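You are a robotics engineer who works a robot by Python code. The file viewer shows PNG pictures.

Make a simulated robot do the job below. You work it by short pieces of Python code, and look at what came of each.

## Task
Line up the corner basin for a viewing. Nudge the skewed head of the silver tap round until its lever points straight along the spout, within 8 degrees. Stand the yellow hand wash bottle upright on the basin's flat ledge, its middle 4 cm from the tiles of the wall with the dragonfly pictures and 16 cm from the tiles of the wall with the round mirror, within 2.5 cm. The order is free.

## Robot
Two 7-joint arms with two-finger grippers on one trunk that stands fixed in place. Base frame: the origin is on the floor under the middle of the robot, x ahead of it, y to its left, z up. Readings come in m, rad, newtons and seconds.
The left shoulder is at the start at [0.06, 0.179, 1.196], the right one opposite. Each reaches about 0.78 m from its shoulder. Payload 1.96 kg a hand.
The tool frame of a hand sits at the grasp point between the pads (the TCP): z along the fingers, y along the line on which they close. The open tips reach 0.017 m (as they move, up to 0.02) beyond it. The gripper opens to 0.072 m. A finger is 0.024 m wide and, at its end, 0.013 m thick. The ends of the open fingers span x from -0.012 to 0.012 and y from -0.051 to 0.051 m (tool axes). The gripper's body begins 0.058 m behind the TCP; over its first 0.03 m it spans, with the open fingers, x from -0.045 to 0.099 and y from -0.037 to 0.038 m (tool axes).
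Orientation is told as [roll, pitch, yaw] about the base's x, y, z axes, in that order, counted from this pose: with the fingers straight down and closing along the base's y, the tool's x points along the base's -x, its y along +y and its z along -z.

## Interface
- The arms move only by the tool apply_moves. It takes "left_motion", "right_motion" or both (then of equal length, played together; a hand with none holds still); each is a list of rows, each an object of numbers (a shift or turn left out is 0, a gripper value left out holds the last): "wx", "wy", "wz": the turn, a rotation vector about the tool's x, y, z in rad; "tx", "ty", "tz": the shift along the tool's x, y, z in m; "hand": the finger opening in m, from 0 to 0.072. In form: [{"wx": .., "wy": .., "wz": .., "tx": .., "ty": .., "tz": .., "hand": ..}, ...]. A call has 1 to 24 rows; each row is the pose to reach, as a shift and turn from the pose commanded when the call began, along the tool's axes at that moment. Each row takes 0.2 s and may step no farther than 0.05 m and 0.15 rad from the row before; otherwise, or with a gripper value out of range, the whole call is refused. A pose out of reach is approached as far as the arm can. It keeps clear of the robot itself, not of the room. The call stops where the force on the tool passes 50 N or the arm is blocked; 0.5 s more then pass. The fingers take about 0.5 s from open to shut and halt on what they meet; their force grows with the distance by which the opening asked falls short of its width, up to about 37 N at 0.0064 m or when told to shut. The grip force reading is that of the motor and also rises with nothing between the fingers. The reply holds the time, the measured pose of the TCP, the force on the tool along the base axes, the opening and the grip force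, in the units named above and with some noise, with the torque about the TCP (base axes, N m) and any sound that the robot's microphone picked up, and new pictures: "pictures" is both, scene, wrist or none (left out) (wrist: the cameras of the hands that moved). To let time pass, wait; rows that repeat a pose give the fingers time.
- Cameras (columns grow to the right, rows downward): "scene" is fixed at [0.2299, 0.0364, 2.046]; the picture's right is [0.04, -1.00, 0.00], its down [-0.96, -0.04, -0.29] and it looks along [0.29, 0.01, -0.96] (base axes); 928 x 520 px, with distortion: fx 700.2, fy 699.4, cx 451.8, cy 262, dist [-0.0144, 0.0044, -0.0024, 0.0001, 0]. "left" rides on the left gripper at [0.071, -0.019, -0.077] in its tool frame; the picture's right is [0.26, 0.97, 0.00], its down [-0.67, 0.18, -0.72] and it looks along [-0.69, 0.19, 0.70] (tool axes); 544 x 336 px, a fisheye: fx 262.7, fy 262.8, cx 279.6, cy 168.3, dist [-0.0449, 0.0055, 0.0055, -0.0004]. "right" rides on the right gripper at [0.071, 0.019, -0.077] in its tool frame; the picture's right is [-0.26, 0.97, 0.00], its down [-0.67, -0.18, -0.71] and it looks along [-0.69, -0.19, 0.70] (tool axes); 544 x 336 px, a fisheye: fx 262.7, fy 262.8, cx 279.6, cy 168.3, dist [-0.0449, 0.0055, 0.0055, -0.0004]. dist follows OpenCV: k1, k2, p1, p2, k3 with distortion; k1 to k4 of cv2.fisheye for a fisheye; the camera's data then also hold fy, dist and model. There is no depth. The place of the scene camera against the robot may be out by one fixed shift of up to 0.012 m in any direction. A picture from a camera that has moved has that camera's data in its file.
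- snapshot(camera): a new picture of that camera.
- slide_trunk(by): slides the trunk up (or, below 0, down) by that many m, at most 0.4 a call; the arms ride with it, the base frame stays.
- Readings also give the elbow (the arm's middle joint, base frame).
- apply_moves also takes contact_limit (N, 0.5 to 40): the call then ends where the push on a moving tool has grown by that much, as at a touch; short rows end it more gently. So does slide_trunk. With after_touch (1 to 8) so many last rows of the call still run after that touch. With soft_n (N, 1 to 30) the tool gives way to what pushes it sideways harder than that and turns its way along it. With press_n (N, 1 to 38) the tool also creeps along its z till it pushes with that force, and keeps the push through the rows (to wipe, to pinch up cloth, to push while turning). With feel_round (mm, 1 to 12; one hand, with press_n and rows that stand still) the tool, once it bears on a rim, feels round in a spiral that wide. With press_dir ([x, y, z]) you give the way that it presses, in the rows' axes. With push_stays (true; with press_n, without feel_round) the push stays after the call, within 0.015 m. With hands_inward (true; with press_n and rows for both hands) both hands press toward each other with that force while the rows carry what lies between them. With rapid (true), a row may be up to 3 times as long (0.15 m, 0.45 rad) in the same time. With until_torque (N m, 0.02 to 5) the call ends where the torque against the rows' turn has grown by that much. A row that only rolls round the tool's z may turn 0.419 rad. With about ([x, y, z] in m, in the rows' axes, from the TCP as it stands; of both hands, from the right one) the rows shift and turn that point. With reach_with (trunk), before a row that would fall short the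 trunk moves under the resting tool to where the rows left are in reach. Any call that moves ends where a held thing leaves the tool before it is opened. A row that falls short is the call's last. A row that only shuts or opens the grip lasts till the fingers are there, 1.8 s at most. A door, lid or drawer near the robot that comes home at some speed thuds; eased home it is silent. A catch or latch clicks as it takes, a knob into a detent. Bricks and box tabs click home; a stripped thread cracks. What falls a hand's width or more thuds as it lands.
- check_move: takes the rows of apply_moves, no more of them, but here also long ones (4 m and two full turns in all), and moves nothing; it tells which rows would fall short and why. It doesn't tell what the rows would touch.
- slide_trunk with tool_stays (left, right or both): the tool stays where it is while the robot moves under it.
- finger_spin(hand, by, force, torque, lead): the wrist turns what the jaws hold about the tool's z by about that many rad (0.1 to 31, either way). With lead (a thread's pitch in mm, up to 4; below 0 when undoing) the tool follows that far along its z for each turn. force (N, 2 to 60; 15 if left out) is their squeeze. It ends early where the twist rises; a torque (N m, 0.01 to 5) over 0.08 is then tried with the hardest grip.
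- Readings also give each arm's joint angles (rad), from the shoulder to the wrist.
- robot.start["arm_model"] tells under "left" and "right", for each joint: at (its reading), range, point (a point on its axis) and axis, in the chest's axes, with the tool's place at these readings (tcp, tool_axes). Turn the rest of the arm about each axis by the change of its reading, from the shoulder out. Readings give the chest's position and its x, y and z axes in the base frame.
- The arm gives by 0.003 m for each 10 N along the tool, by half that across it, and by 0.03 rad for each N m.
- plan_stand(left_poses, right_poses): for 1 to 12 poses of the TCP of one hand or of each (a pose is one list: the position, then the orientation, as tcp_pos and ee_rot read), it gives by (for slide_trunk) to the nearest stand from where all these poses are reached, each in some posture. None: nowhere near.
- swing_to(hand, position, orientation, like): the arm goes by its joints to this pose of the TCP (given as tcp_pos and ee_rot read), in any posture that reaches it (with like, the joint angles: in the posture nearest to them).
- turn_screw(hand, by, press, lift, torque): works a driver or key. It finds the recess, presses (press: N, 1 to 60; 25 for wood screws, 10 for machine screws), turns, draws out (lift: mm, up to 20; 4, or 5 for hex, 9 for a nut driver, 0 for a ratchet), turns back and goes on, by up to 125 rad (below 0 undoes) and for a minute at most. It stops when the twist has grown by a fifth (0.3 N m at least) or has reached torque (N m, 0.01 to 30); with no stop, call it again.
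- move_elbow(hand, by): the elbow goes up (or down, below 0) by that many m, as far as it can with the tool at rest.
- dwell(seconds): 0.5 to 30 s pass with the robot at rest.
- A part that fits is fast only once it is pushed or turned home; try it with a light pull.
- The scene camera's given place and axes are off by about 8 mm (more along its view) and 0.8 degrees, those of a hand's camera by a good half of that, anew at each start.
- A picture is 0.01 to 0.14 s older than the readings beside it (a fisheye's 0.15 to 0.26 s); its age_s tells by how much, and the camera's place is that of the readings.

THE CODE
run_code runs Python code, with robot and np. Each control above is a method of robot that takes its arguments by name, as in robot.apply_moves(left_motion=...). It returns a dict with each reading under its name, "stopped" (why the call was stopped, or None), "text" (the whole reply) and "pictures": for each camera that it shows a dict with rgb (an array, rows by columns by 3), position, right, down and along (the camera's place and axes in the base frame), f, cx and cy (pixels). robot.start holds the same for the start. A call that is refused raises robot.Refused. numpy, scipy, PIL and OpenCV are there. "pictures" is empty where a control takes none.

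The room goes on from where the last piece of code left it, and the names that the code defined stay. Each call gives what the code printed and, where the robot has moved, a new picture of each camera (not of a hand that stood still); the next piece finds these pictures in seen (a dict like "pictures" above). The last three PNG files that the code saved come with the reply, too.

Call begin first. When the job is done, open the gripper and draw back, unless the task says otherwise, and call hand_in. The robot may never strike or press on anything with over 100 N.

Request:
begin()

```text
The code runs in /workdir/runs/start0.
time_s: 0.0
left_tcp_pos: [0.3629, 0.1758, 1.1249]
left_ee_rot: [0.0, 0.0, 0.001]
left_contact_force: [-0.4, 0.4, 0.0]
left_ft_torque: [0.0, 0.03, 0.0]
left_finger_gap: 0.072
left_finger_force: 0.0
left_joint angles: [0.023, -0.033, 0.033, 2.22, 0.002, 0.953, 0.009]
left_elbow: [0.0845, 0.1784, 1.4691]
right_tcp_pos: [0.3842, -0.1187, 1.1243]
right_ee_rot: [0.003, -0.003, 0.001]
right_contact_force: [0.4, 0.0, 0.1]
right_ft_torque: [-0.02, -0.01, -0.02]
right_finger_gap: 0.0721
right_finger_force: 0.1
right_joint angles: [-0.187, 0.061, -0.005, 2.117, 0.0, 0.96, 0.183]
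right_elbow: [0.1106, -0.1679, 1.4653]
trunk travel left (down, up): [-0.741, 0.249]
chest position: [0.0008, 0.0019, 1.1952]
chest axes: [[1.0, 0.0, -0.0011], [0.0, 1.0, -0.0001], [0.0011, 0.0001, 1.0]]
at 0 s; pictures: scene, right, left
```

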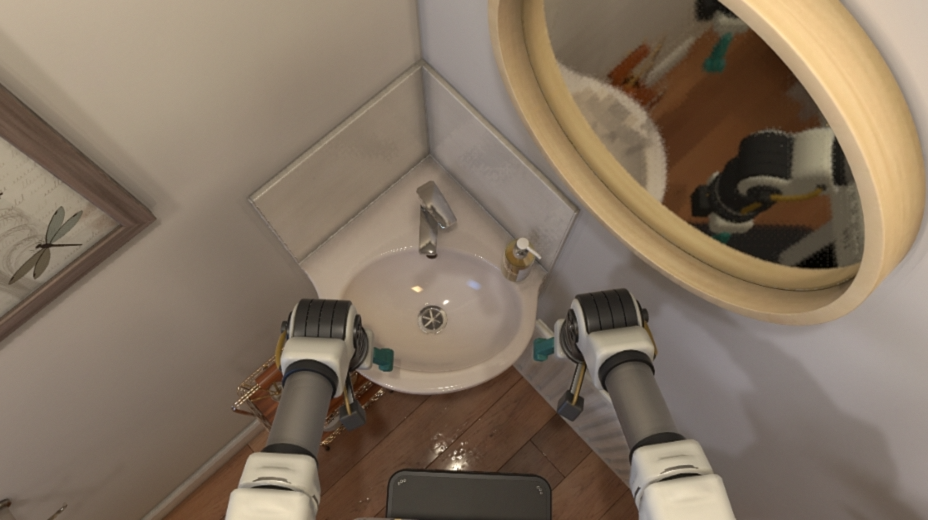

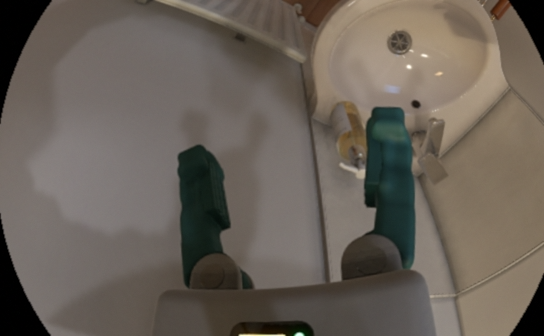

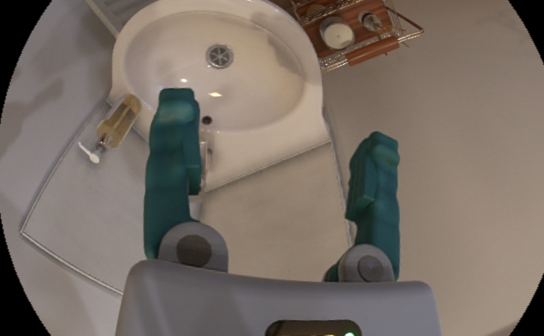

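```python
from PIL import Image
import cv2, json
S=robot.start
print(S.keys())
for k,p in S['pictures'].items():
    print(k,{a:b for a,b in p.items() if a!='rgb'})
print(S['arm_model'])
im=Image.fromarray(S['pictures']['scene']['rgb'])
im.crop((280,120,600,400)).resize((1280,1120),Image.LANCZOS).save('a.png')
```

```text
dict_keys(['stopped', 'text', 'time_s', 'left_tcp_pos', 'left_ee_rot', 'left_contact_force', 'left_ft_torque', 'left_finger_gap', 'left_finger_force', 'left_joint angles', 'left_elbow', 'right_tcp_pos', 'right_ee_rot', 'right_contact_force', 'right_ft_torque', 'right_finger_gap', 'right_finger_force', 'right_joint angles', 'right_elbow', 'trunk travel left (down, up)', 'chest position', 'chest axes', 'pictures', 'arm_model'])
scene {'position': array([0.2299, 0.0364, 2.046 ]), 'right': array([ 0.0405, -0.9992,  0.    ]), 'down': array([-0.9564, -0.0388, -0.2893]), 'along': array([ 0.2891,  0.0117, -0.9572]), 'f': 700.2, 'cx': 451.8, 'cy': 262.0, 'fy': 699.4, 'dist': array([-0.0144,  0.0044, -0.0024,  0.0001,  0.    ]), 'model': 'radial', 'age_s': 0.136}
right {'position': array([ 0.3108, -0.0998,  1.2005]), 'right': array([0.2615, 0.9652, 0.0026]), 'down': array([ 0.6721, -0.1839,  0.7173]), 'along': array([ 0.6928, -0.1857, -0.6968]), 'f': 262.7, 'cx': 279.6, 'cy': 168.3, 'fy': 262.8, 'dist': array([-0.0449,  0.0055,  0.0055, -0.0004]), 'model': 'fisheye', 'age_s': 0.227}
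left {'position': array([0.2917, 0.1562, 1.2024]), 'right': array([-2.617e-01,  9.651e-01, -7.000e-04]), 'down': array([0.6746, 0.1835, 0.7151]), 'along': array([ 0.6903,  0.1867, -0.699 ]), 'f': 262.7, 'cx': 279.6, 'cy': 168.3, 'fy': 262.8, 'dist': array([-0.0449,  0.0055,  0.0055, -0.0004]), 'model': 'fisheye', 'age_s': 0.183}
{'left': {'at': [0.02217, -0.03229, 0.03229, 2.22058, 0.00122, 0.95347, 0.00942], 'range': [[-2.25147, 2.25147], [-0.31416, 2.70526], [-2.56563, 2.56563], [0.03491, 2.56563], [-2.86234, 2.86234], [-2.00713, 0.95993], [-3.00197, 3.00197]], 'point': [[0.0588, 0.1784, -0.0995], [0.0587, 0.1784, 0.0005], [0.056, 0.1783, 0.0814], [0.0842, 0.1778, 0.2714], [0.1859, 0.1768, 0.2417], [0.3596, 0.1752, 0.1187], [0.3597, 0.1752, 0.0487]], 'axis': [[-0.0011, -0.0001, 1.0], [-0.0221, 0.9998, 0.0001], [0.0334, 0.0009, -0.9994], [0.0101, 0.9999, 0.0012], [-0.816, 0.0076, 0.578], [0.0094, 1.0, 0.0002], [-0.0009, -0.0002, 1.0]], 'slides': [False, False, False, False, False, False, False], 'tcp': [0.3598, 0.1752, -0.0693], 'tool_axes': [[-1.0, 0.0001, -0.0009], [0.0001, 1.0, 0.0002], [0.0009, 0.0002, -1.0]]}, 'right': {'at': [-0.1871, 0.06074, -0.00436, 2.11708, 0.00052, 0.95993, 0.18239], 'range': [[-2.25147, 2.25147], [-0.31416, 2.70526], [-2.56563, 2.56563], [0.03491, 2.56563], [-2.86234, 2.86234], [-2.00713, 0.95993], [-3.00197, 3.00197]], 'point': [[0.0588, -0.1787, -0.0996], [0.0587, -0.1787, 0.0004], [0.0634, -0.1778, 0.0813], [0.1084, -0.1695, 0.2678], [0.2087, -0.1509, 0.2392], [0.3808, -0.1192, 0.118], [0.3812, -0.1191, 0.048]], 'axis': [[0.0011, 0.0001, -1.0], [-0.1861, 0.9825, -0.0001], [0.0585, 0.0111, 0.9982], [-0.1817, 0.9833, -0.0003], [0.8084, 0.1492, -0.5694], [-0.1815, 0.9834, 0.0001], [0.0049, 0.001, -1.0]], 'slides': [False, False, False, False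, False, False, False], 'tcp': [0.3817, -0.119, -0.07], 'tool_axes': [[-1.0, 0.0, -0.0049], [0.0, 1.0, 0.001], [0.0049, 0.001, -1.0]]}}
at 0 s; pictures: a.png
```

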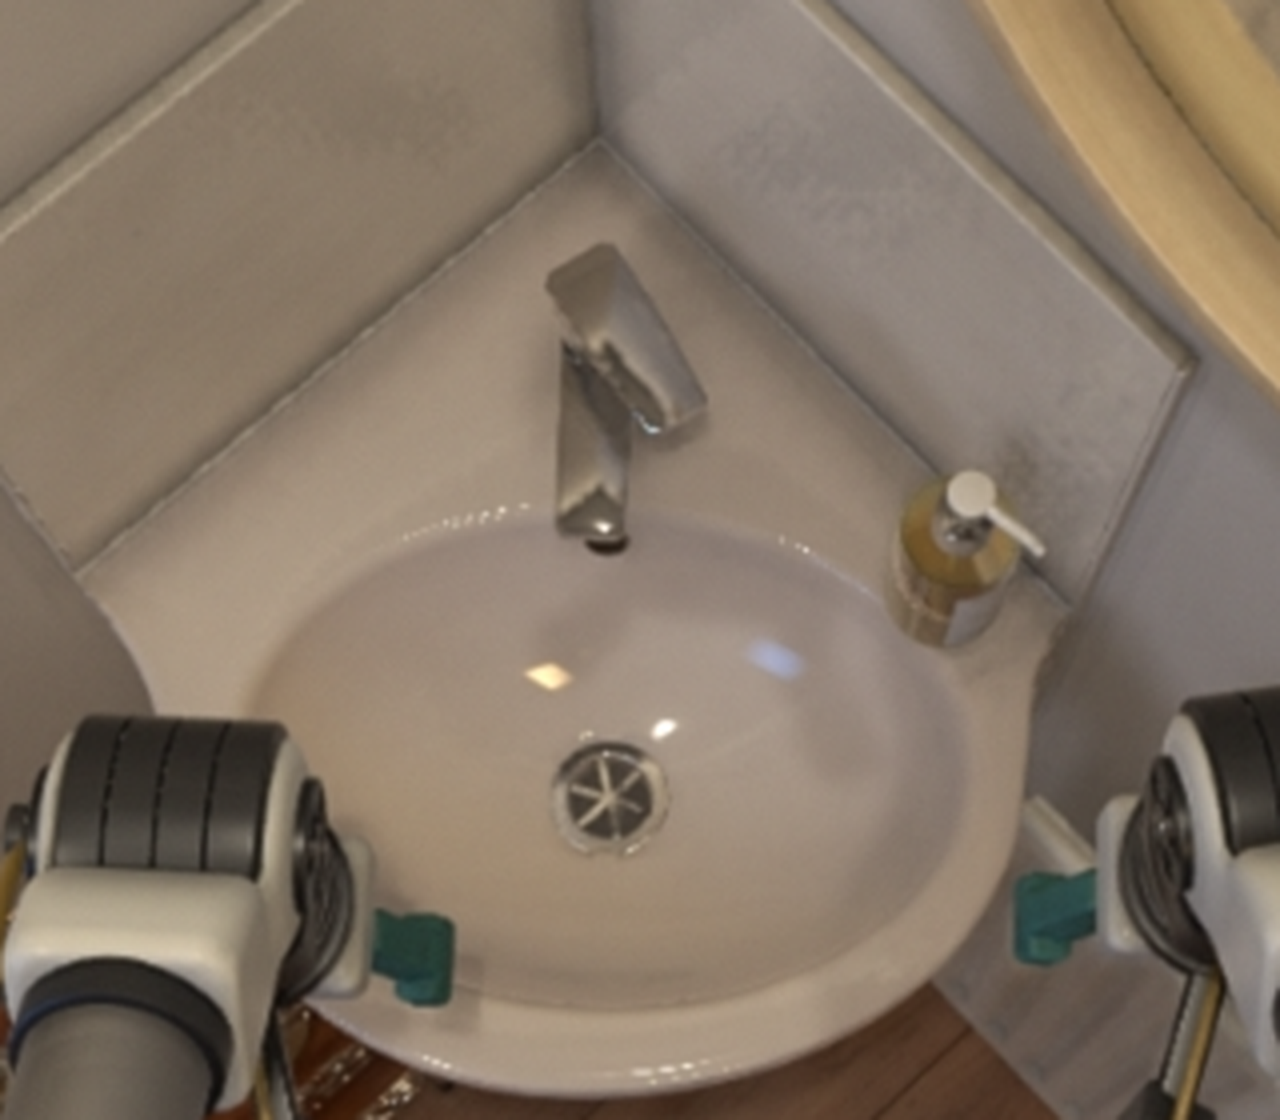

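```python
from scipy.spatial.transform import Rotation as Rot
from scipy.optimize import least_squares
np.set_printoptions(precision=4,suppress=True)
def Kmat(p): return np.array([[p['f'],0,p['cx']],[0,p['fy'],p['cy']],[0,0,1.]])
def Rc(p):
    M=np.stack([p['right'],p['down'],p['along']],1)
    U,_,Vt=np.linalg.svd(M); return U@Vt
def ray(p,uv):
    a=np.array([[uv]],float)
    if p['model']=='fisheye':
        x=(uv[0]-p['cx'])/p['f']; y=(uv[1]-p['cy'])/p['fy']; td=np.hypot(x,y); t=td; k=p['dist']
        for _ in range(20):
            t=td/(1+k[0]*t**2+k[1]*t**4+k[2]*t**6+k[3]*t**8)
        d=np.array([np.sin(t)*x/max(td,1e-9),np.sin(t)*y/max(td,1e-9),np.cos(t)])
    else:
        n=cv2.undistortPoints(a,Kmat(p),np.array(p['dist']))[0,0]; d=np.array([n[0],n[1],1.])
    d=Rc(p)@d; return np.array(p['position']),d/np.linalg.norm(d)
def proj(p,X):
    X=np.atleast_2d(np.array(X,float)); c=(X-p['position'])@Rc(p)
    if p['model']=='fisheye':
        r=np.hypot(c[:,0],c[:,1]); t=np.arctan2(r,c[:,2]); k=p['dist']
        td=t*(1+k[0]*t**2+k[1]*t**4+k[2]*t**6+k[3]*t**8)
        return np.stack([p['cx']+p['f']*td*c[:,0]/r,p['cy']+p['fy']*td*c[:,1]/r],1)
    return cv2.projectPoints(c,np.zeros(3),np.zeros(3),Kmat(p),np.array(p['dist']))[0][:,0]
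def onz(p,uv,z):
    o,d=ray(p,uv); return o+d*(z-o[2])/d[2]
def tri(obs):
    A=np.zeros((3,3));b=np.zeros(3)
    for p,uv in obs:
        o,d=ray(p,uv); M=np.eye(3)-np.outer(d,d); A+=M;b+=M@o
    X=np.linalg.solve(A,b)
    return X,[np.round(proj(p,X)[0]-uv,1) for p,uv in obs]
def zoom(p,box,s,name,pts=None):
    from PIL import ImageDraw
    im=Image.fromarray(p['rgb']).crop(box); im=im.resize((im.width*s,im.height*s),Image.BICUBIC)
    d=ImageDraw.Draw(im)
    st=20 if s>=4 else 40
    for x in range((box[0]//st+1)*st,box[2],st):
        X=(x-box[0]+.5)*s; d.line([(X,0),(X,8)],fill=(255,255,0)); d.text((X+2,8),str(x),fill=(255,255,0))
    for y in range((box[1]//st+1)*st,box[3],st):
        Y=(y-box[1]+.5)*s; d.line([(0,Y),(8,Y)],fill=(255,255,0)); d.text((10,Y-4),str(y),fill=(255,255,0))
    if pts is not None:
        for u,v in proj(p,pts):
            X=(u-box[0]+.5)*s;Y=(v-box[1]+.5)*s; d.ellipse([X-2,Y-2,X+2,Y+2],fill=(255,0,0))
    im.save(name)
P0=S['pictures']
zoom(P0['left'],(0,0,380,336),3,'a.png')
zoom(P0['right'],(270,0,544,336),4,'b.png')
zoom(P0['scene'],(220,40,620,400),3,'c.png')
```

```text
at 0 s; pictures: a.png, b.png, c.png
```

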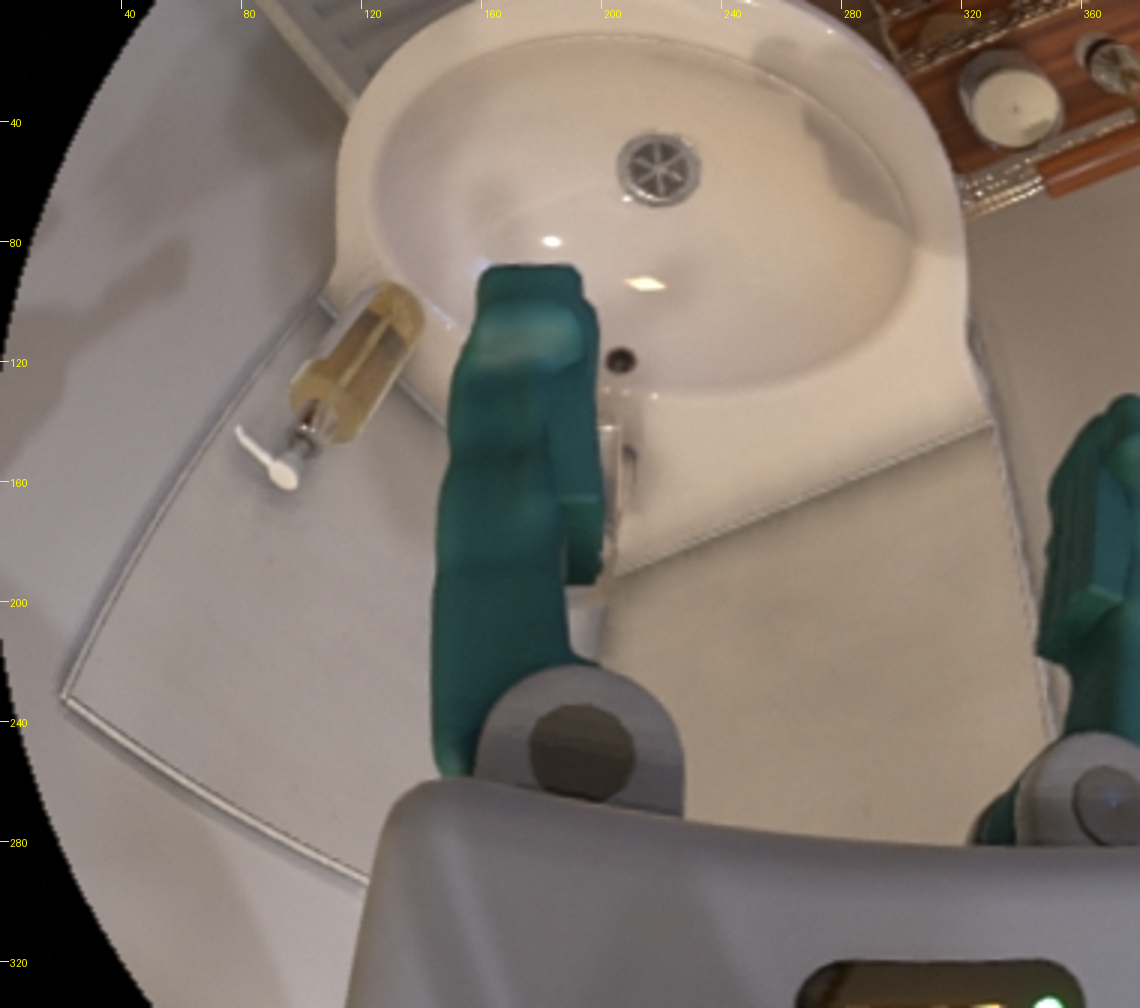

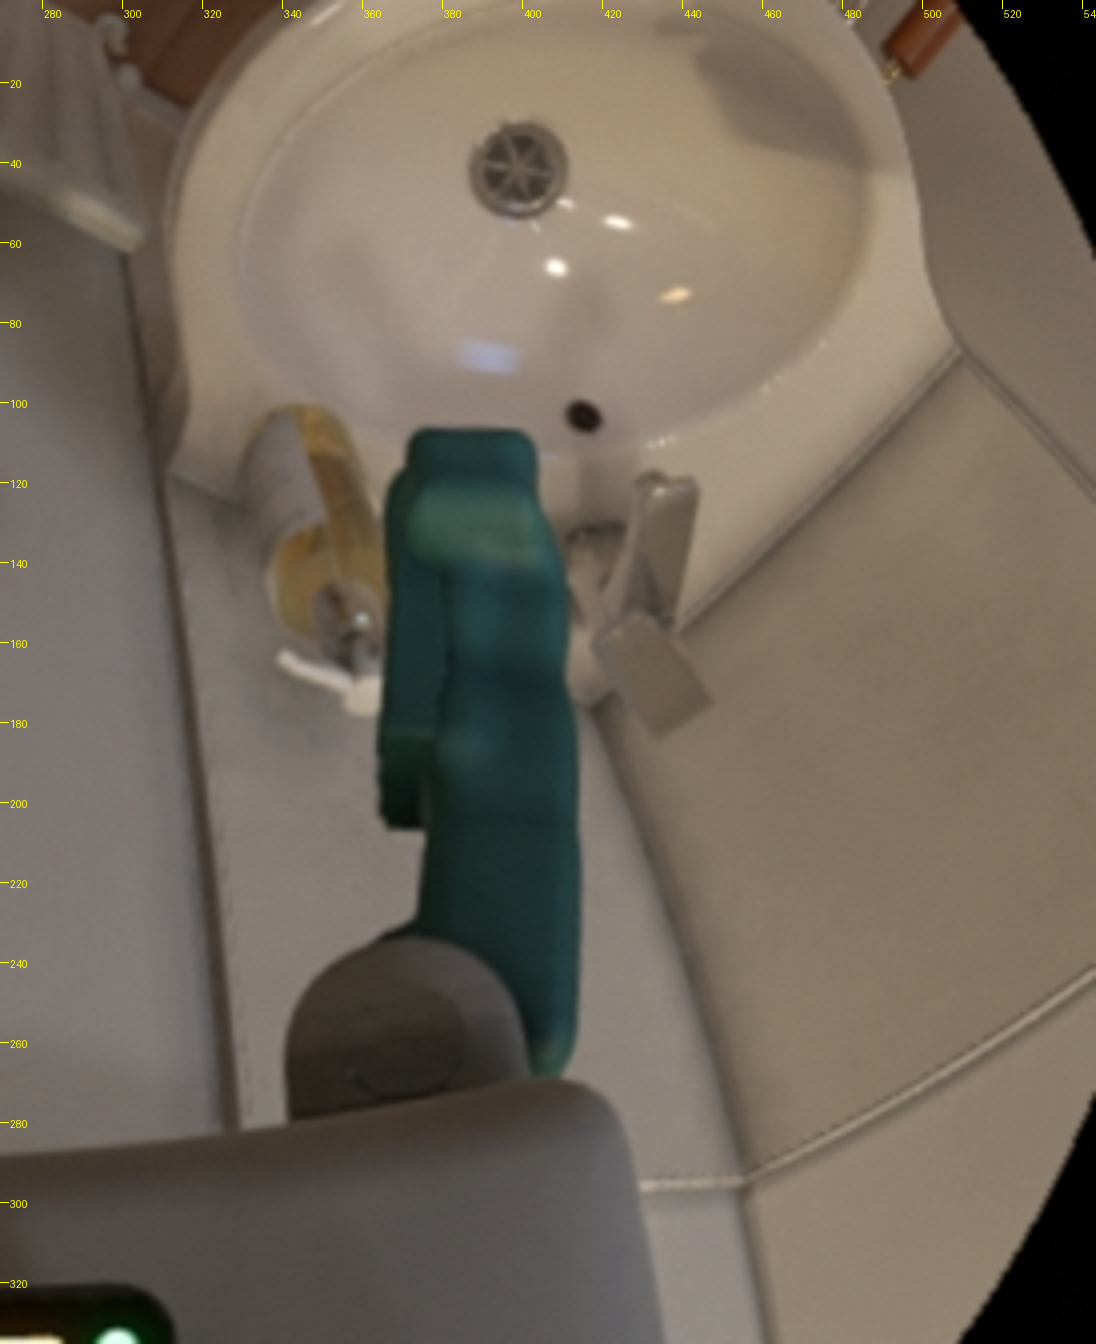

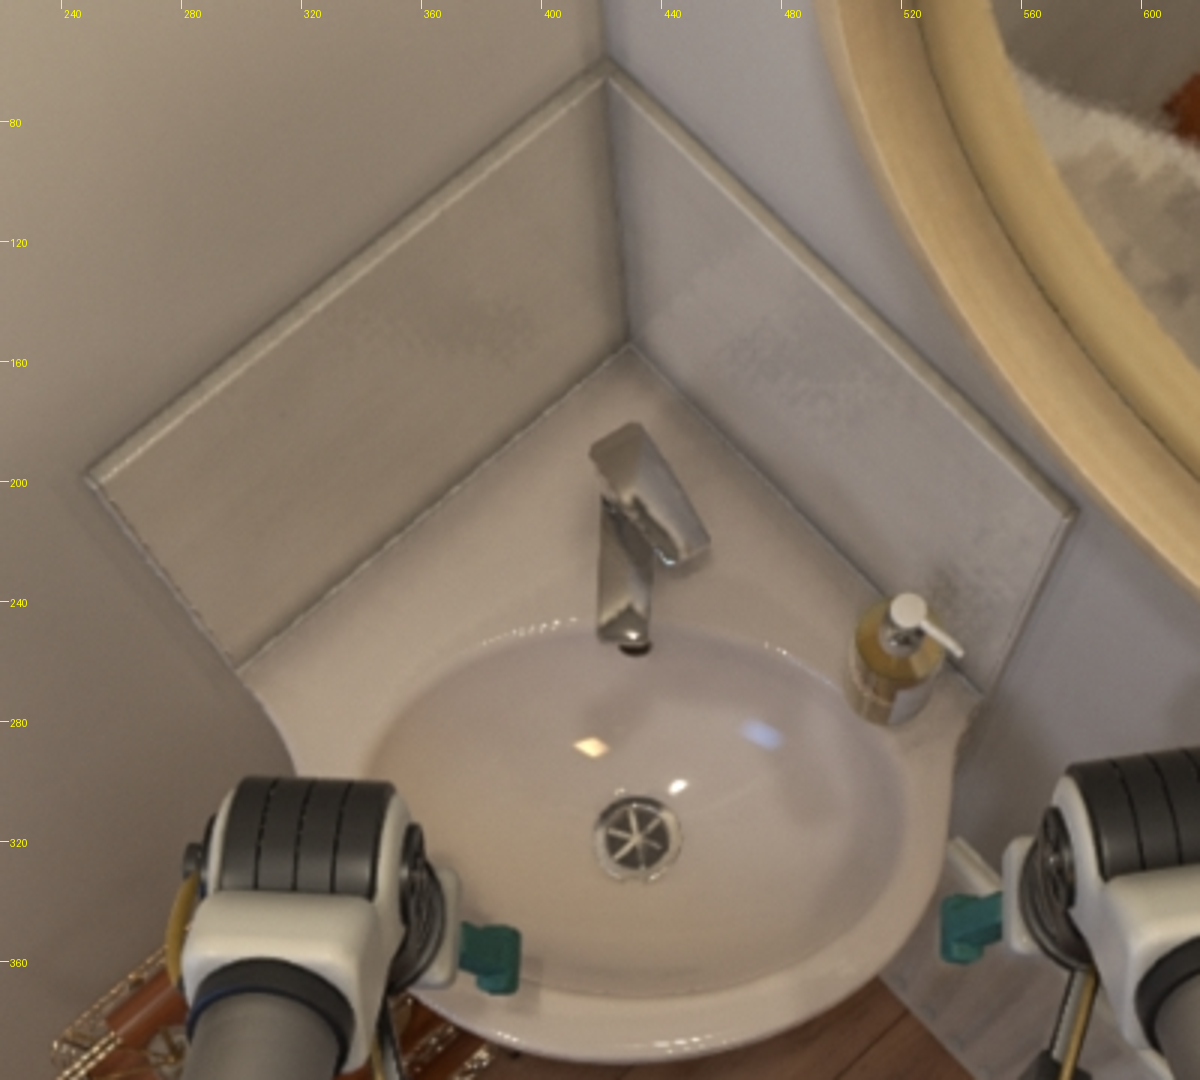

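```python
def z2p(box,s,X,Y): return (box[0]+X/s-.5, box[1]+Y/s-.5)
L=lambda X,Y:(P0['left'],z2p((0,0),3,X,Y))
R=lambda X,Y:(P0['right'],z2p((270,0),4,X,Y))
C=lambda X,Y:(P0['scene'],z2p((220,40),3,X,Y))
F={'drain':[L(659,170),R(518,169),C(637,839)],
'overflow':[L(621,360),R(584,416),C(635,646)],
'tileL_bot':[L(994,424),R(960,351),C(240,673)],
'tileR_bot':[L(321,298),R(172,472),C(982,699)],
'tileR_top':[L(66,697),C(1073,514)],
'corner_top':[R(745,1184),C(607,72)],
'corner_bot':[R(590,706),C(629,344)],
'pump':[L(283,476),R(366,696),C(908,609)],
'nozzle':[L(238,428),R(281,657),C(961,654)],
}
for k,o in F.items():
    print(k,tri(o), tri(o[:2])[0])
```

```text
drain (array([0.5042, 0.0899, 0.7211]), [array([-0.4,  3.5]), array([-2.1,  0.9]), array([-2. ,  4.5])]) [0.4959 0.0906 0.7298]
overflow (array([0.6138, 0.0945, 0.7886]), [array([0.7, 3.4]), array([-3.,  1.]), array([-2. ,  4.2])]) [0.5993 0.0941 0.8018]
tileL_bot (array([0.5767, 0.3327, 0.8229]), [array([-1.1,  3. ]), array([-1.7,  0.4]), array([-2.5,  4. ])]) [0.5688 0.3304 0.8281]
tileR_bot (array([ 0.5821, -0.1187,  0.8161]), [array([1. , 3.4]), array([-3.9,  0.3]), array([-2.3,  3.2])]) [ 0.5684 -0.1114  0.8302]
tileR_top (array([ 0.5901, -0.1285,  1.1191]), [array([1.5, 1.6]), array([1.5, 1.7])]) [ 0.5901 -0.1285  1.1191]
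corner_top (array([0.817 , 0.1092, 1.1225]), [array([-1.8,  1.2]), array([-2.6,  1.2])]) [0.817  0.1092 1.1225]
corner_bot (array([0.8124, 0.1091, 0.8161]), [array([-1.9,  1.7]), array([-2.9,  1.8])]) [0.8124 0.1091 0.8161]
pump (array([ 0.5893, -0.0624,  0.9619]), [array([2. , 2.9]), array([-3.4,  1.4]), array([-0.9,  3.4])]) [ 0.5768 -0.059   0.9693]
nozzle (array([ 0.5661, -0.0907,  0.9574]), [array([1.8, 3.4]), array([-4.1,  1.2]), array([-1.5,  3.5])]) [ 0.5536 -0.0857  0.9656]
at 0 s; pictures: none, as the robot has not moved
```

```python
R0=np.diag([-1.,1,-1])
def e2R(e): return Rot.from_euler('xyz',e).as_matrix()@R0
def R2e(R): return Rot.from_matrix(R@R0).as_euler('xyz')
def ori(tilt,yaw,spin=0): # tilt forward from straight down (deg), heading (deg), spin about tool z
    return Rot.from_euler('z',yaw,degrees=True).as_matrix()@Rot.from_euler('y',-tilt,degrees=True).as_matrix()@R0@Rot.from_euler('z',spin,degrees=True).as_matrix()
last=S
def pose(h,r=None):
    r=r or last
    return np.array(r[h+'_tcp_pos']),e2R(r[h+'_ee_rot'])
def mkrows(h,pos,R,hand=None,step=0.03,astep=0.1,hold=0):
    p0,Rr=pose(h)
    t=Rr.T@(np.array(pos)-p0); w=Rot.from_matrix(Rr.T@R).as_rotvec()
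    n=int(max(1,np.ceil(np.linalg.norm(t)/step),np.ceil(np.linalg.norm(w)/astep)))
    rows=[]
    for i in list(range(1,n+1))+[n]*hold:
        f=i/n; r=dict(zip(['tx','ty','tz','wx','wy','wz'],[float(v) for v in np.r_[t*f,w*f]]))
        if hand is not None: r['hand']=hand
        rows.append(r)
    return rows
def show(r,h):
    print('t',r['time_s'],'stop',r['stopped'],'pos',r[h+'_tcp_pos'],'rot',np.round(np.degrees(r[h+'_ee_rot']),1),'F',r[h+'_contact_force'],'T',r[h+'_ft_torque'],'gap',r[h+'_finger_gap'],r[h+'_finger_force'],'elb',r[h+'_elbow'],'q',r[h+'_joint angles'])
def go(h,pos,R,hand=None,step=0.03,astep=0.1,hold=0,**kw):
    global last
    r=robot.apply_moves(**{h+'_motion':mkrows(h,pos,R,hand,step,astep,hold)},**kw)
    last=r; show(r,h); return r
def chk(h,pos,R):
    r=robot.check_move(**{h+'_motion':mkrows(h,pos,R)}); print(r['text'])
sc=P0['scene']
def onplane(p,uv,X0,n):
    o,d=ray(p,uv); return o+d*((X0-o)@n)/(d@n)
cor=np.array([0.815,0.109,0.82]); nR=np.array([-0.72,0.69,0]); nL=np.array([-0.69,-0.72,0])
for uv in [(490,10),(500,70),(540,150),(600,222),(680,285),(760,318),(820,322),(890,280),(925,190),(890,70),(840,5)]:
    print(uv,[onplane(sc,uv,cor+nR*d,nR) for d in(-0.01,0.04,0.08)])
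for uv in [(157,219),(0,85),(0,345)]:
    print(uv,onplane(sc,uv,cor+nL*-0.01,nL))
chk('left',[0.48,0.12,1.10],ori(10,0))
```

```text
(490, 10) [array([0.7372, 0.0134, 1.3652]), array([0.671 , 0.0164, 1.454 ]), array([0.6181, 0.0188, 1.5251])]
(500, 70) [array([ 0.7199, -0.0046,  1.2698]), array([0.656 , 0.0007, 1.3711]), array([0.6048, 0.005 , 1.4521])]
(540, 150) [array([ 0.6598, -0.0673,  1.1703]), array([ 0.6037, -0.0538,  1.2846]), array([ 0.5589, -0.043 ,  1.376 ])]
(600, 222) [array([ 0.5742, -0.1567,  1.1267]), array([ 0.5292, -0.1315,  1.2467]), array([ 0.4933, -0.1114,  1.3426])]
(680, 285) [array([ 0.4798, -0.2552,  1.1531]), array([ 0.4472, -0.2172,  1.2696]), array([ 0.4211, -0.1867,  1.3628])]
(760, 318) [array([ 0.4186, -0.319 ,  1.2403]), array([ 0.394 , -0.2726,  1.3454]), array([ 0.3743, -0.2355,  1.4295])]
(820, 322) [array([ 0.396 , -0.3427,  1.3288]), array([ 0.3743, -0.2932,  1.4223]), array([ 0.357 , -0.2537,  1.4972])]
(890, 280) [array([ 0.4035, -0.3348,  1.4662]), array([ 0.3809, -0.2864,  1.5418]), array([ 0.3627, -0.2476,  1.6023])]
(925, 190) [array([ 0.4389, -0.2979,  1.5783]), array([ 0.4116, -0.2543,  1.6393]), array([ 0.3898, -0.2194,  1.6882])]
(890, 70) [array([ 0.4938, -0.2405,  1.6446]), array([ 0.4594, -0.2044,  1.697 ]), array([ 0.4318, -0.1755,  1.7389])]
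(840, 5) [array([ 0.5297, -0.2031,  1.6615]), array([ 0.4906, -0.1719,  1.7116]), array([ 0.4593, -0.1469,  1.7518])]
(157, 219) [0.5141 0.4111 1.238 ]
(0, 85) [0.5132 0.412  1.55  ]
(0, 345) [0.3497 0.5687 1.2407]
every row is in reach
at 0 s; pictures: scene
```

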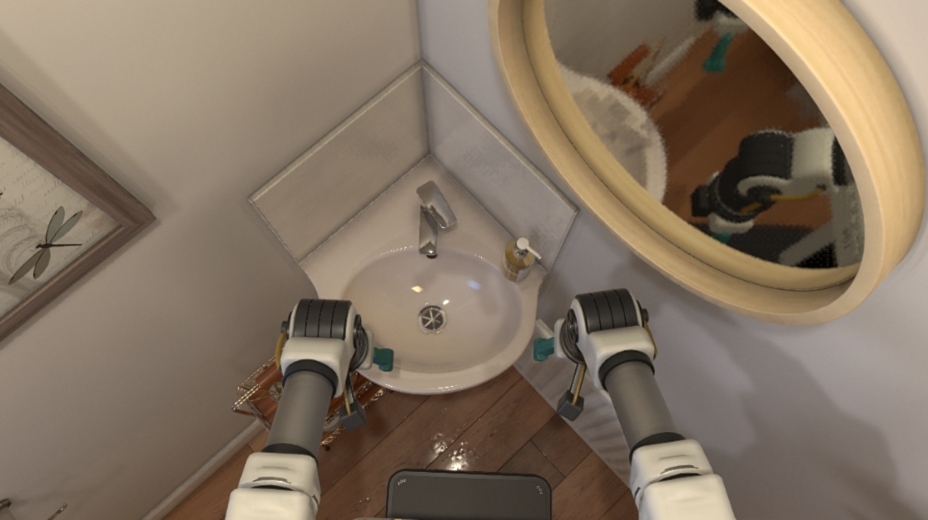

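```python
V={}
def snap(name,cam='left'):
    robot.dwell(seconds=0.5)
    r=robot.snapshot(camera=cam); V[name]=r['pictures'][cam]; return V[name]
go('left',[0.50,0.12,1.08],ori(0,0),hold=2)
snap('v1')
zoom(V['v1'],(0,0,544,336),2,'a.png')
go('left',[0.50,0.10,1.02],ori(10,-20),hold=2)
snap('v2')
zoom(V['v2'],(0,0,544,336),2,'b.png')
```

```text
t 2.4 stop None pos [0.4884, 0.1239, 1.0852] rot [ 0.1 -0.5  0.1] F [0.4, -0.1, 0.8] T [0.01, -0.02, -0.04] gap 0.072 0.1 elb [0.2092, 0.1674, 1.4211] q [-0.072, 0.457, 0.072, 1.717, -0.042, 0.96, 0.161]
t 4.2 stop None pos [0.4999, 0.0986, 1.0198] rot [ -0.2  -9.9 -20.1] F [0.2, -0.2, 1.2] T [-0.01, -0.02, -0.03] gap 0.072 0.0 elb [0.2311, 0.1662, 1.4067] q [-0.035, 0.557, 0.157, 1.826, -0.084, 0.595, -0.126]
at 5 s; pictures: scene, left, a.png, b.png
```

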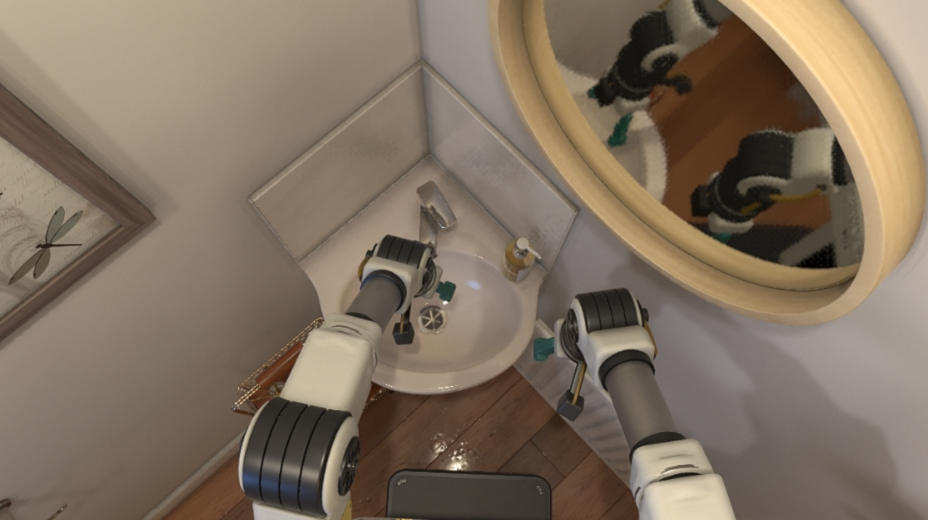

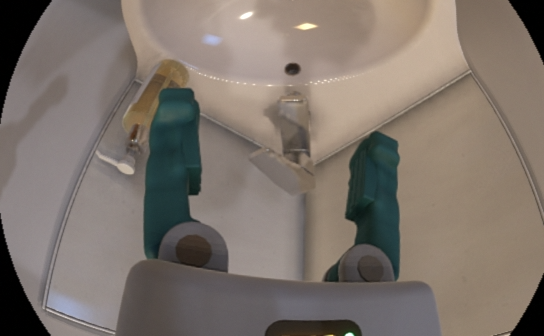

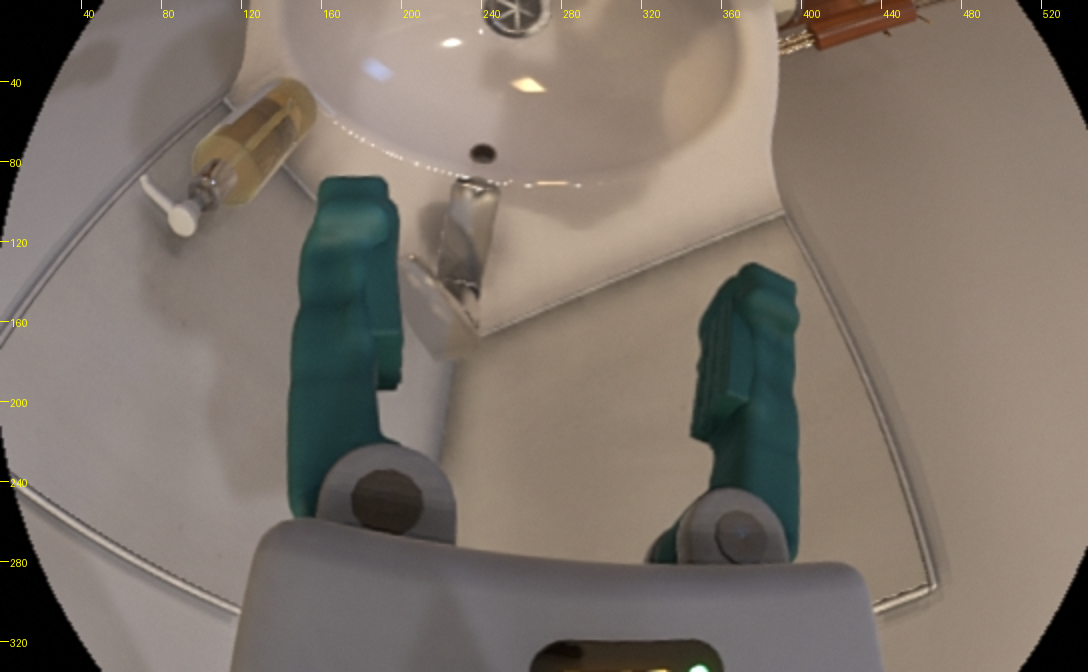

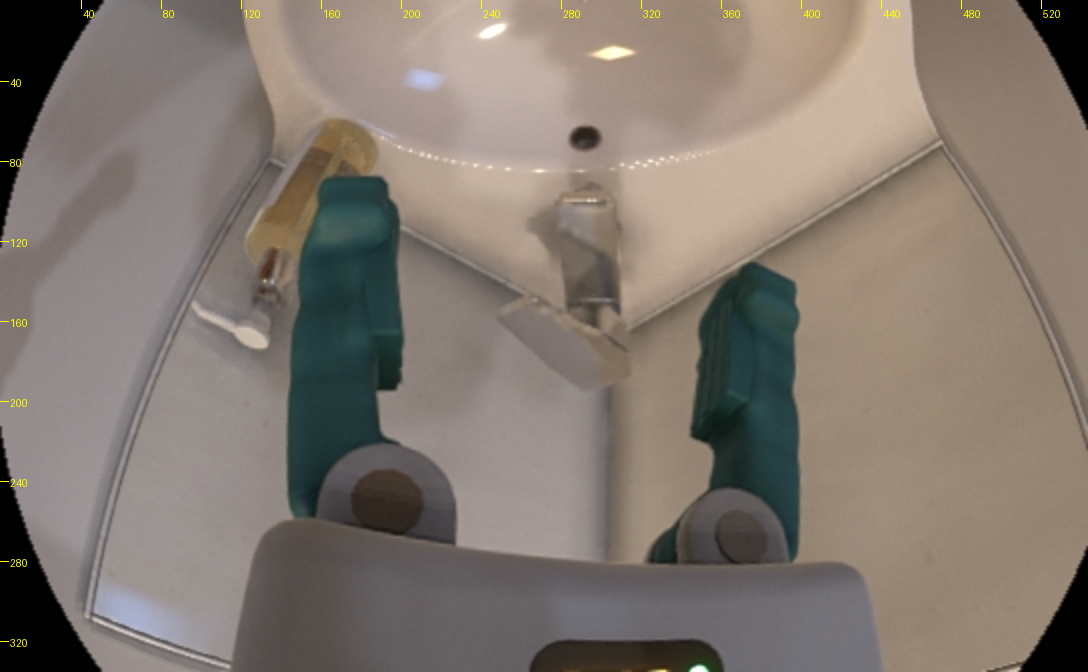

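```python
go('left',[0.49,0.04,0.97],ori(15,-45),hold=2)
snap('v3')
zoom(V['v3'],(0,0,544,336),2,'a.png')
go('left',[0.53,0.17,0.97],ori(15,-15),hold=2)
snap('v4')
zoom(V['v4'],(0,0,544,336),2,'b.png')
go('left',[0.58,0.10,1.04],ori(10,-15),hold=2)
snap('v5')
zoom(V['v5'],(0,0,544,336),2,'c.png')
```

```text
t 6.1 stop None pos [0.4889, 0.0393, 0.9714] rot [  0.2 -14.8 -44.9] F [0.3, 0.0, -0.1] T [-0.03, -0.01, 0.01] gap 0.072 0.1 elb [0.2556, 0.1686, 1.3827] q [-0.002, 0.693, 0.307, 1.848, -0.154, 0.405, -0.428]
t 8.3 stop None pos [0.5308, 0.1721, 0.9687] rot [ -0.5 -15.1 -15.2] F [0.9, -0.1, -0.2] T [0.01, 0.02, -0.02] gap 0.072 0.0 elb [0.261, 0.2047, 1.3769] q [0.152, 0.721, 0.161, 1.768, -0.042, 0.408, -0.274]
t 10.3 stop None pos [0.5808, 0.0986, 1.0387] rot [  0.3 -10.1 -15.1] F [-0.1, -0.7, -1.4] T [-0.03, -0.02, 0.01] gap 0.072 0.0 elb [0.266, 0.1554, 1.369] q [-0.08, 0.756, 0.101, 1.401, -0.075, 0.808, -0.068]
at 11 s; pictures: scene, left, a.png, b.png, c.png
```

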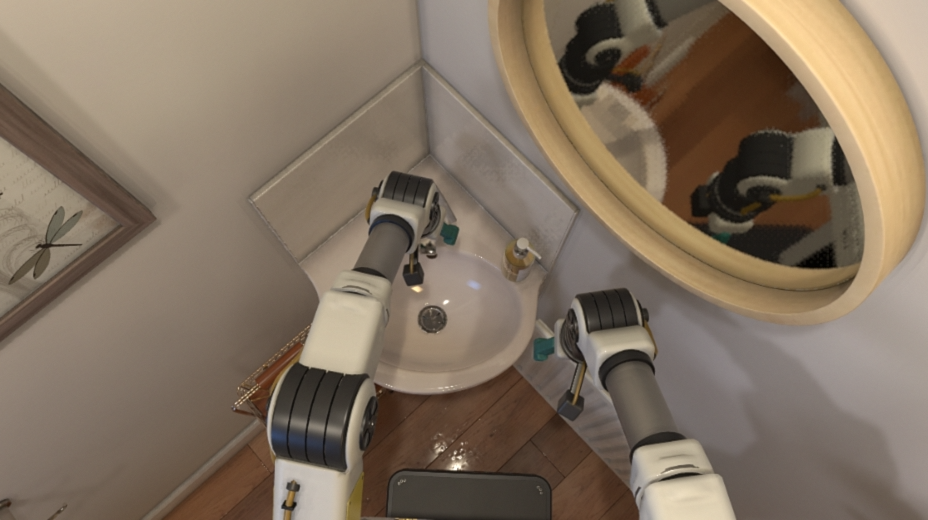

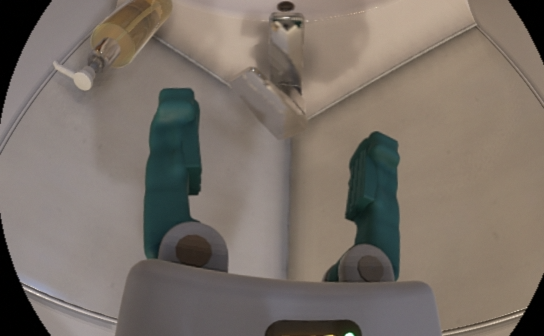

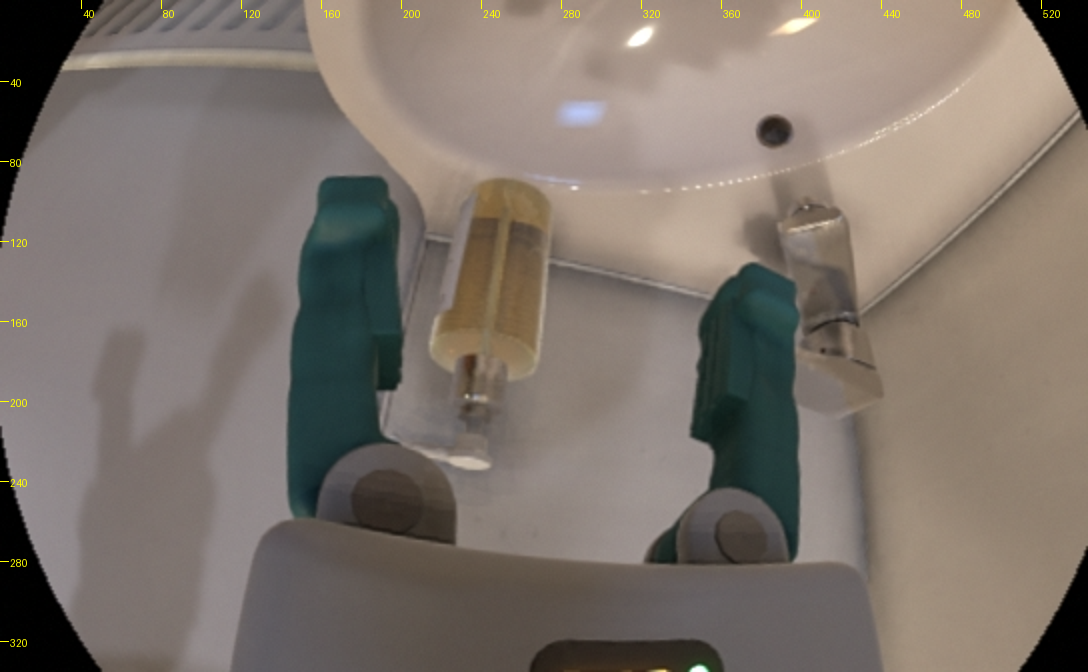

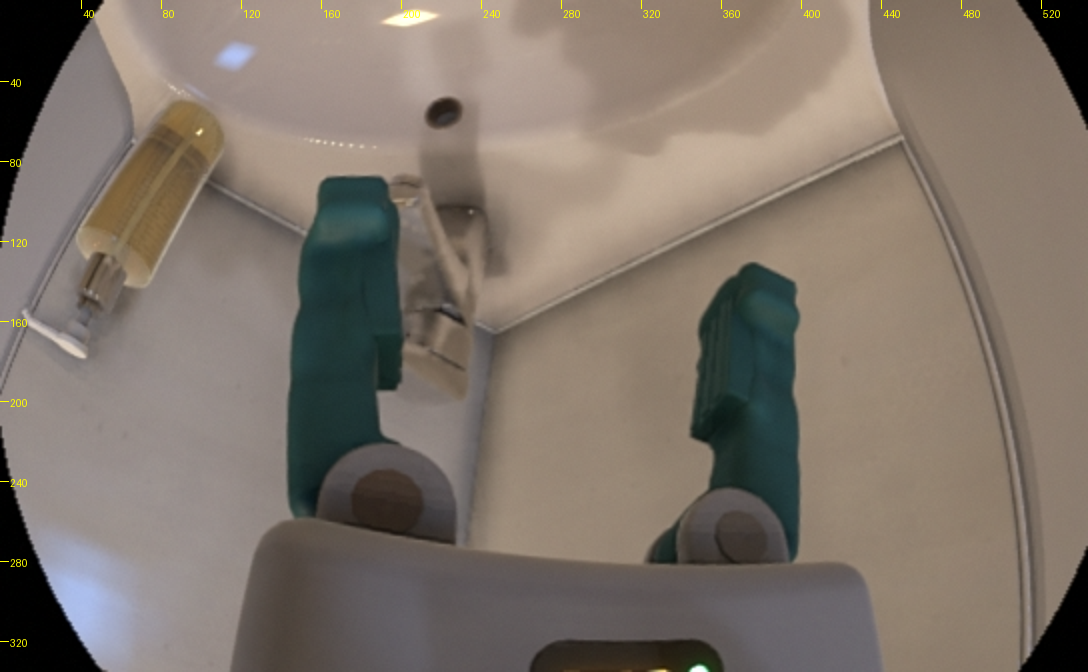

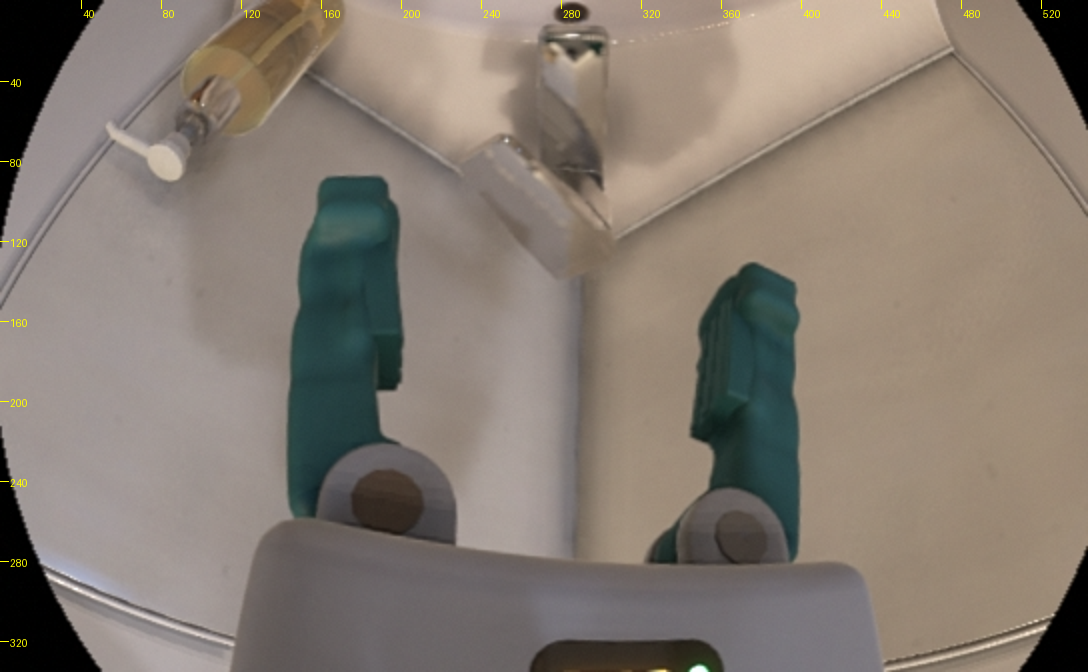

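```python
V['v0']=P0['left']; V['r0']=P0['right']; V['s0']=P0['scene']
def H(n,X,Y): return (n,z2p((0,0),2,X,Y))
L=lambda X,Y:('v0',z2p((0,0),3,X,Y))
R_=lambda X,Y:('r0',z2p((270,0),4,X,Y))
C=lambda X,Y:('s0',z2p((220,40),3,X,Y))
F={'drain':[L(659,170),R_(518,169),C(637,839),H('v1',517,12)],
'overflow':[L(621,360),R_(584,416),C(635,646),H('v1',483,153),H('v2',585,138),H('v3',774,131),H('v4',444,112),H('v5',571,12)],
'tileL_bot':[L(994,424),R_(960,351),C(240,673),H('v1',784,212),H('v2',941,143),H('v4',902,137),H('v5',952,48)],
'tileR_bot':[L(321,298),R_(172,472),C(982,699),H('v1',228,101),H('v2',272,159),H('v3',427,237)],
'tileR_top':[L(66,697),C(1073,514),H('v2',91,617)],
'tileL_top':[C(92,481),H('v1',934,586)],
'corner_top':[R_(745,1184),C(607,72)],
'corner_bot':[C(629,344),H('v4',496,333)],
'pump':[L(283,476),R_(366,696),C(908,609),H('v1',182,221),H('v2',252,337),H('v3',467,463),H('v5',165,162),H('v4',70,347)],
'nozzle':[L(238,428),R_(281,657),C(961,654),H('v1',143,177),H('v2',194,305),H('v4',24,314),H('v5',108,126)],
}
def corr(n,x):
    p=dict(V[n]); k={'v':0,'r':1,'s':2}[n[0]]; d=x[6*k:6*k+6]
    Rr=Rc(p); p['position']=p['position']+Rr@d[:3]; Rn=Rr@Rot.from_rotvec(d[3:]).as_matrix()
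    p['right'],p['down'],p['along']=Rn.T; return p
def bundle(F):
    keys=list(F); X0=np.concatenate([tri([(V[n],uv) for n,uv in F[k]])[0] for k in keys])
    sig=np.array([.003]*3+[.006]*3+[.003]*3+[.006]*3+[.009]*3+[.01]*3)
    def res(x):
        cs={n:corr(n,x) for n in V}; o=[x[:18]/sig]
        for i,k in enumerate(keys):
            for n,uv in F[k]: o.append((proj(cs[n],x[18+3*i:21+3*i])[0]-uv)/0.6)
        return np.concatenate(o)
    s=least_squares(res,np.r_[np.zeros(18),X0],loss='soft_l1')
    x=s.x; print(x[:18].reshape(3,6)); out={}
    for i,k in enumerate(keys):
        out[k]=x[18+3*i:21+3*i]
        print(k,out[k],[(n,np.round(proj(corr(n,x),out[k])[0]-uv,1).tolist()) for n,uv in F[k]])
    return x[:18],out
cal,PT=bundle(F)
```

```text
[[ 0.0002  0.0005 -0.0019 -0.0097  0.0041 -0.0031]
 [-0.0004  0.0006 -0.0023 -0.0013 -0.0009 -0.0055]
 [ 0.0004  0.006   0.0037 -0.0046 -0.0054 -0.0033]]
drain [0.5008 0.092  0.7237] [('v0', [0.0, 0.1]), ('r0', [-0.2, 0.3]), ('s0', [0.1, -0.4]), ('v1', [0.3, -1.3])]
overflow [0.6054 0.0963 0.7978] [('v0', [0.2, 0.2]), ('r0', [-0.1, 0.3]), ('s0', [0.2, 0.5]), ('v1', [0.7, 0.6]), ('v2', [-0.2, -0.2]), ('v3', [-1.0, 0.7]), ('v4', [0.4, -0.1]), ('v5', [0.1, -0.5])]
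tileL_bot [0.5695 0.333  0.8273] [('v0', [-0.5, -0.7]), ('r0', [0.2, -0.3]), ('s0', [-0.3, 0.1]), ('v1', [0.2, 0.7]), ('v2', [-0.1, -0.5]), ('v4', [-0.2, 0.6]), ('v5', [0.0, -0.1])]
tileR_bot [ 0.5747 -0.1131  0.8253] [('v0', [0.1, 0.4]), ('r0', [-0.5, -0.9]), ('s0', [-0.9, -0.6]), ('v1', [-0.9, -0.8]), ('v2', [-0.4, 0.0]), ('v3', [0.9, 0.0])]
tileR_top [ 0.5792 -0.1192  1.1249] [('v0', [0.1, 0.2]), ('s0', [-0.1, -0.1]), ('v2', [-0.2, -0.1])]
tileL_top [0.5753 0.339  1.1252] [('s0', [-0.0, 0.0]), ('v1', [-0.0, 0.0])]
corner_top [0.804  0.1105 1.1242] [('r0', [0.1, -0.0]), ('s0', [0.1, -0.0])]
corner_bot [0.797  0.1093 0.826 ] [('s0', [0.2, 0.1]), ('v4', [0.2, 0.1])]
pump [ 0.5803 -0.0582  0.9694] [('v0', [0.4, -0.2]), ('r0', [0.4, 0.2]), ('s0', [0.8, 0.3]), ('v1', [-0.0, 1.0]), ('v2', [-0.8, 0.5]), ('v3', [0.4, -0.4]), ('v5', [-0.7, -0.8]), ('v4', [1.3, -0.0])]
nozzle [ 0.5581 -0.0859  0.9651] [('v0', [0.2, 0.6]), ('r0', [-0.0, 0.1]), ('s0', [-0.1, 0.0]), ('v1', [-0.1, 1.4]), ('v2', [-0.8, 0.1]), ('v4', [0.6, -0.6]), ('v5', [-0.2, -1.1])]
at 11 s; pictures: none, as the robot has not moved
```

```python
from PIL import ImageOps, ImageDraw
CV={n:corr(n,cal) for n in V}
def tile(items,name,W=600,pts=None,lines=None):
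    ims=[]
    for n,c,half in items:
        p=CV[n] if isinstance(n,str) else n
        if len(c)==3: c=proj(p,c)[0]
        box=(int(c[0]-half),int(c[1]-half),int(c[0]-half)+2*half,int(c[1]-half)+2*half); s=W/(2*half)
        im=Image.fromarray(p['rgb']).crop(box).resize((W,W),Image.BICUBIC); im=ImageOps.autocontrast(im,cutoff=0.5,preserve_tone=True)
        d=ImageDraw.Draw(im); print(n if isinstance(n,str) else '',box,s)
        f=lambda uv:((uv[0]-box[0]+.5)*s,(uv[1]-box[1]+.5)*s)
        if pts is not None:
            for uv in proj(p,pts):
                X,Y=f(uv); d.ellipse([X-2,Y-2,X+2,Y+2],fill=(255,0,0))
        for ln in lines or []:
            d.line([f(uv) for uv in proj(p,ln)],fill=(0,255,0))
        ims.append(im)
    nc=min(len(ims),2 if len(ims)in(2,4) else 3); nr=-(-len(ims)//nc); o=Image.new('RGB',(W*nc,W*nr))
    for i,im in enumerate(ims): o.paste(im,(W*(i%nc),W*(i//nc)))
    o.save(name)
T=[0.66,0.095,0.93]
tile([('s0',T,50),('v1',T,60),('v2',T,60),('v5',T,75)],'a.png')
tile([('r0',T,50),('v3',T,60),('v4',T,60),('v0',T,60)],'b.png')
```

```text
s0 (381, 151, 481, 251) 6.0
v1 (161, 101, 281, 221) 5.0
v2 (231, 118, 351, 238) 5.0
v5 (203, 36, 353, 186) 4.0
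r0 (388, 121, 488, 221) 6.0
v3 (355, 135, 475, 255) 5.0
v4 (142, 128, 262, 248) 5.0
v0 (129, 129, 249, 249) 5.0
at 11 s; pictures: a.png, b.png
```

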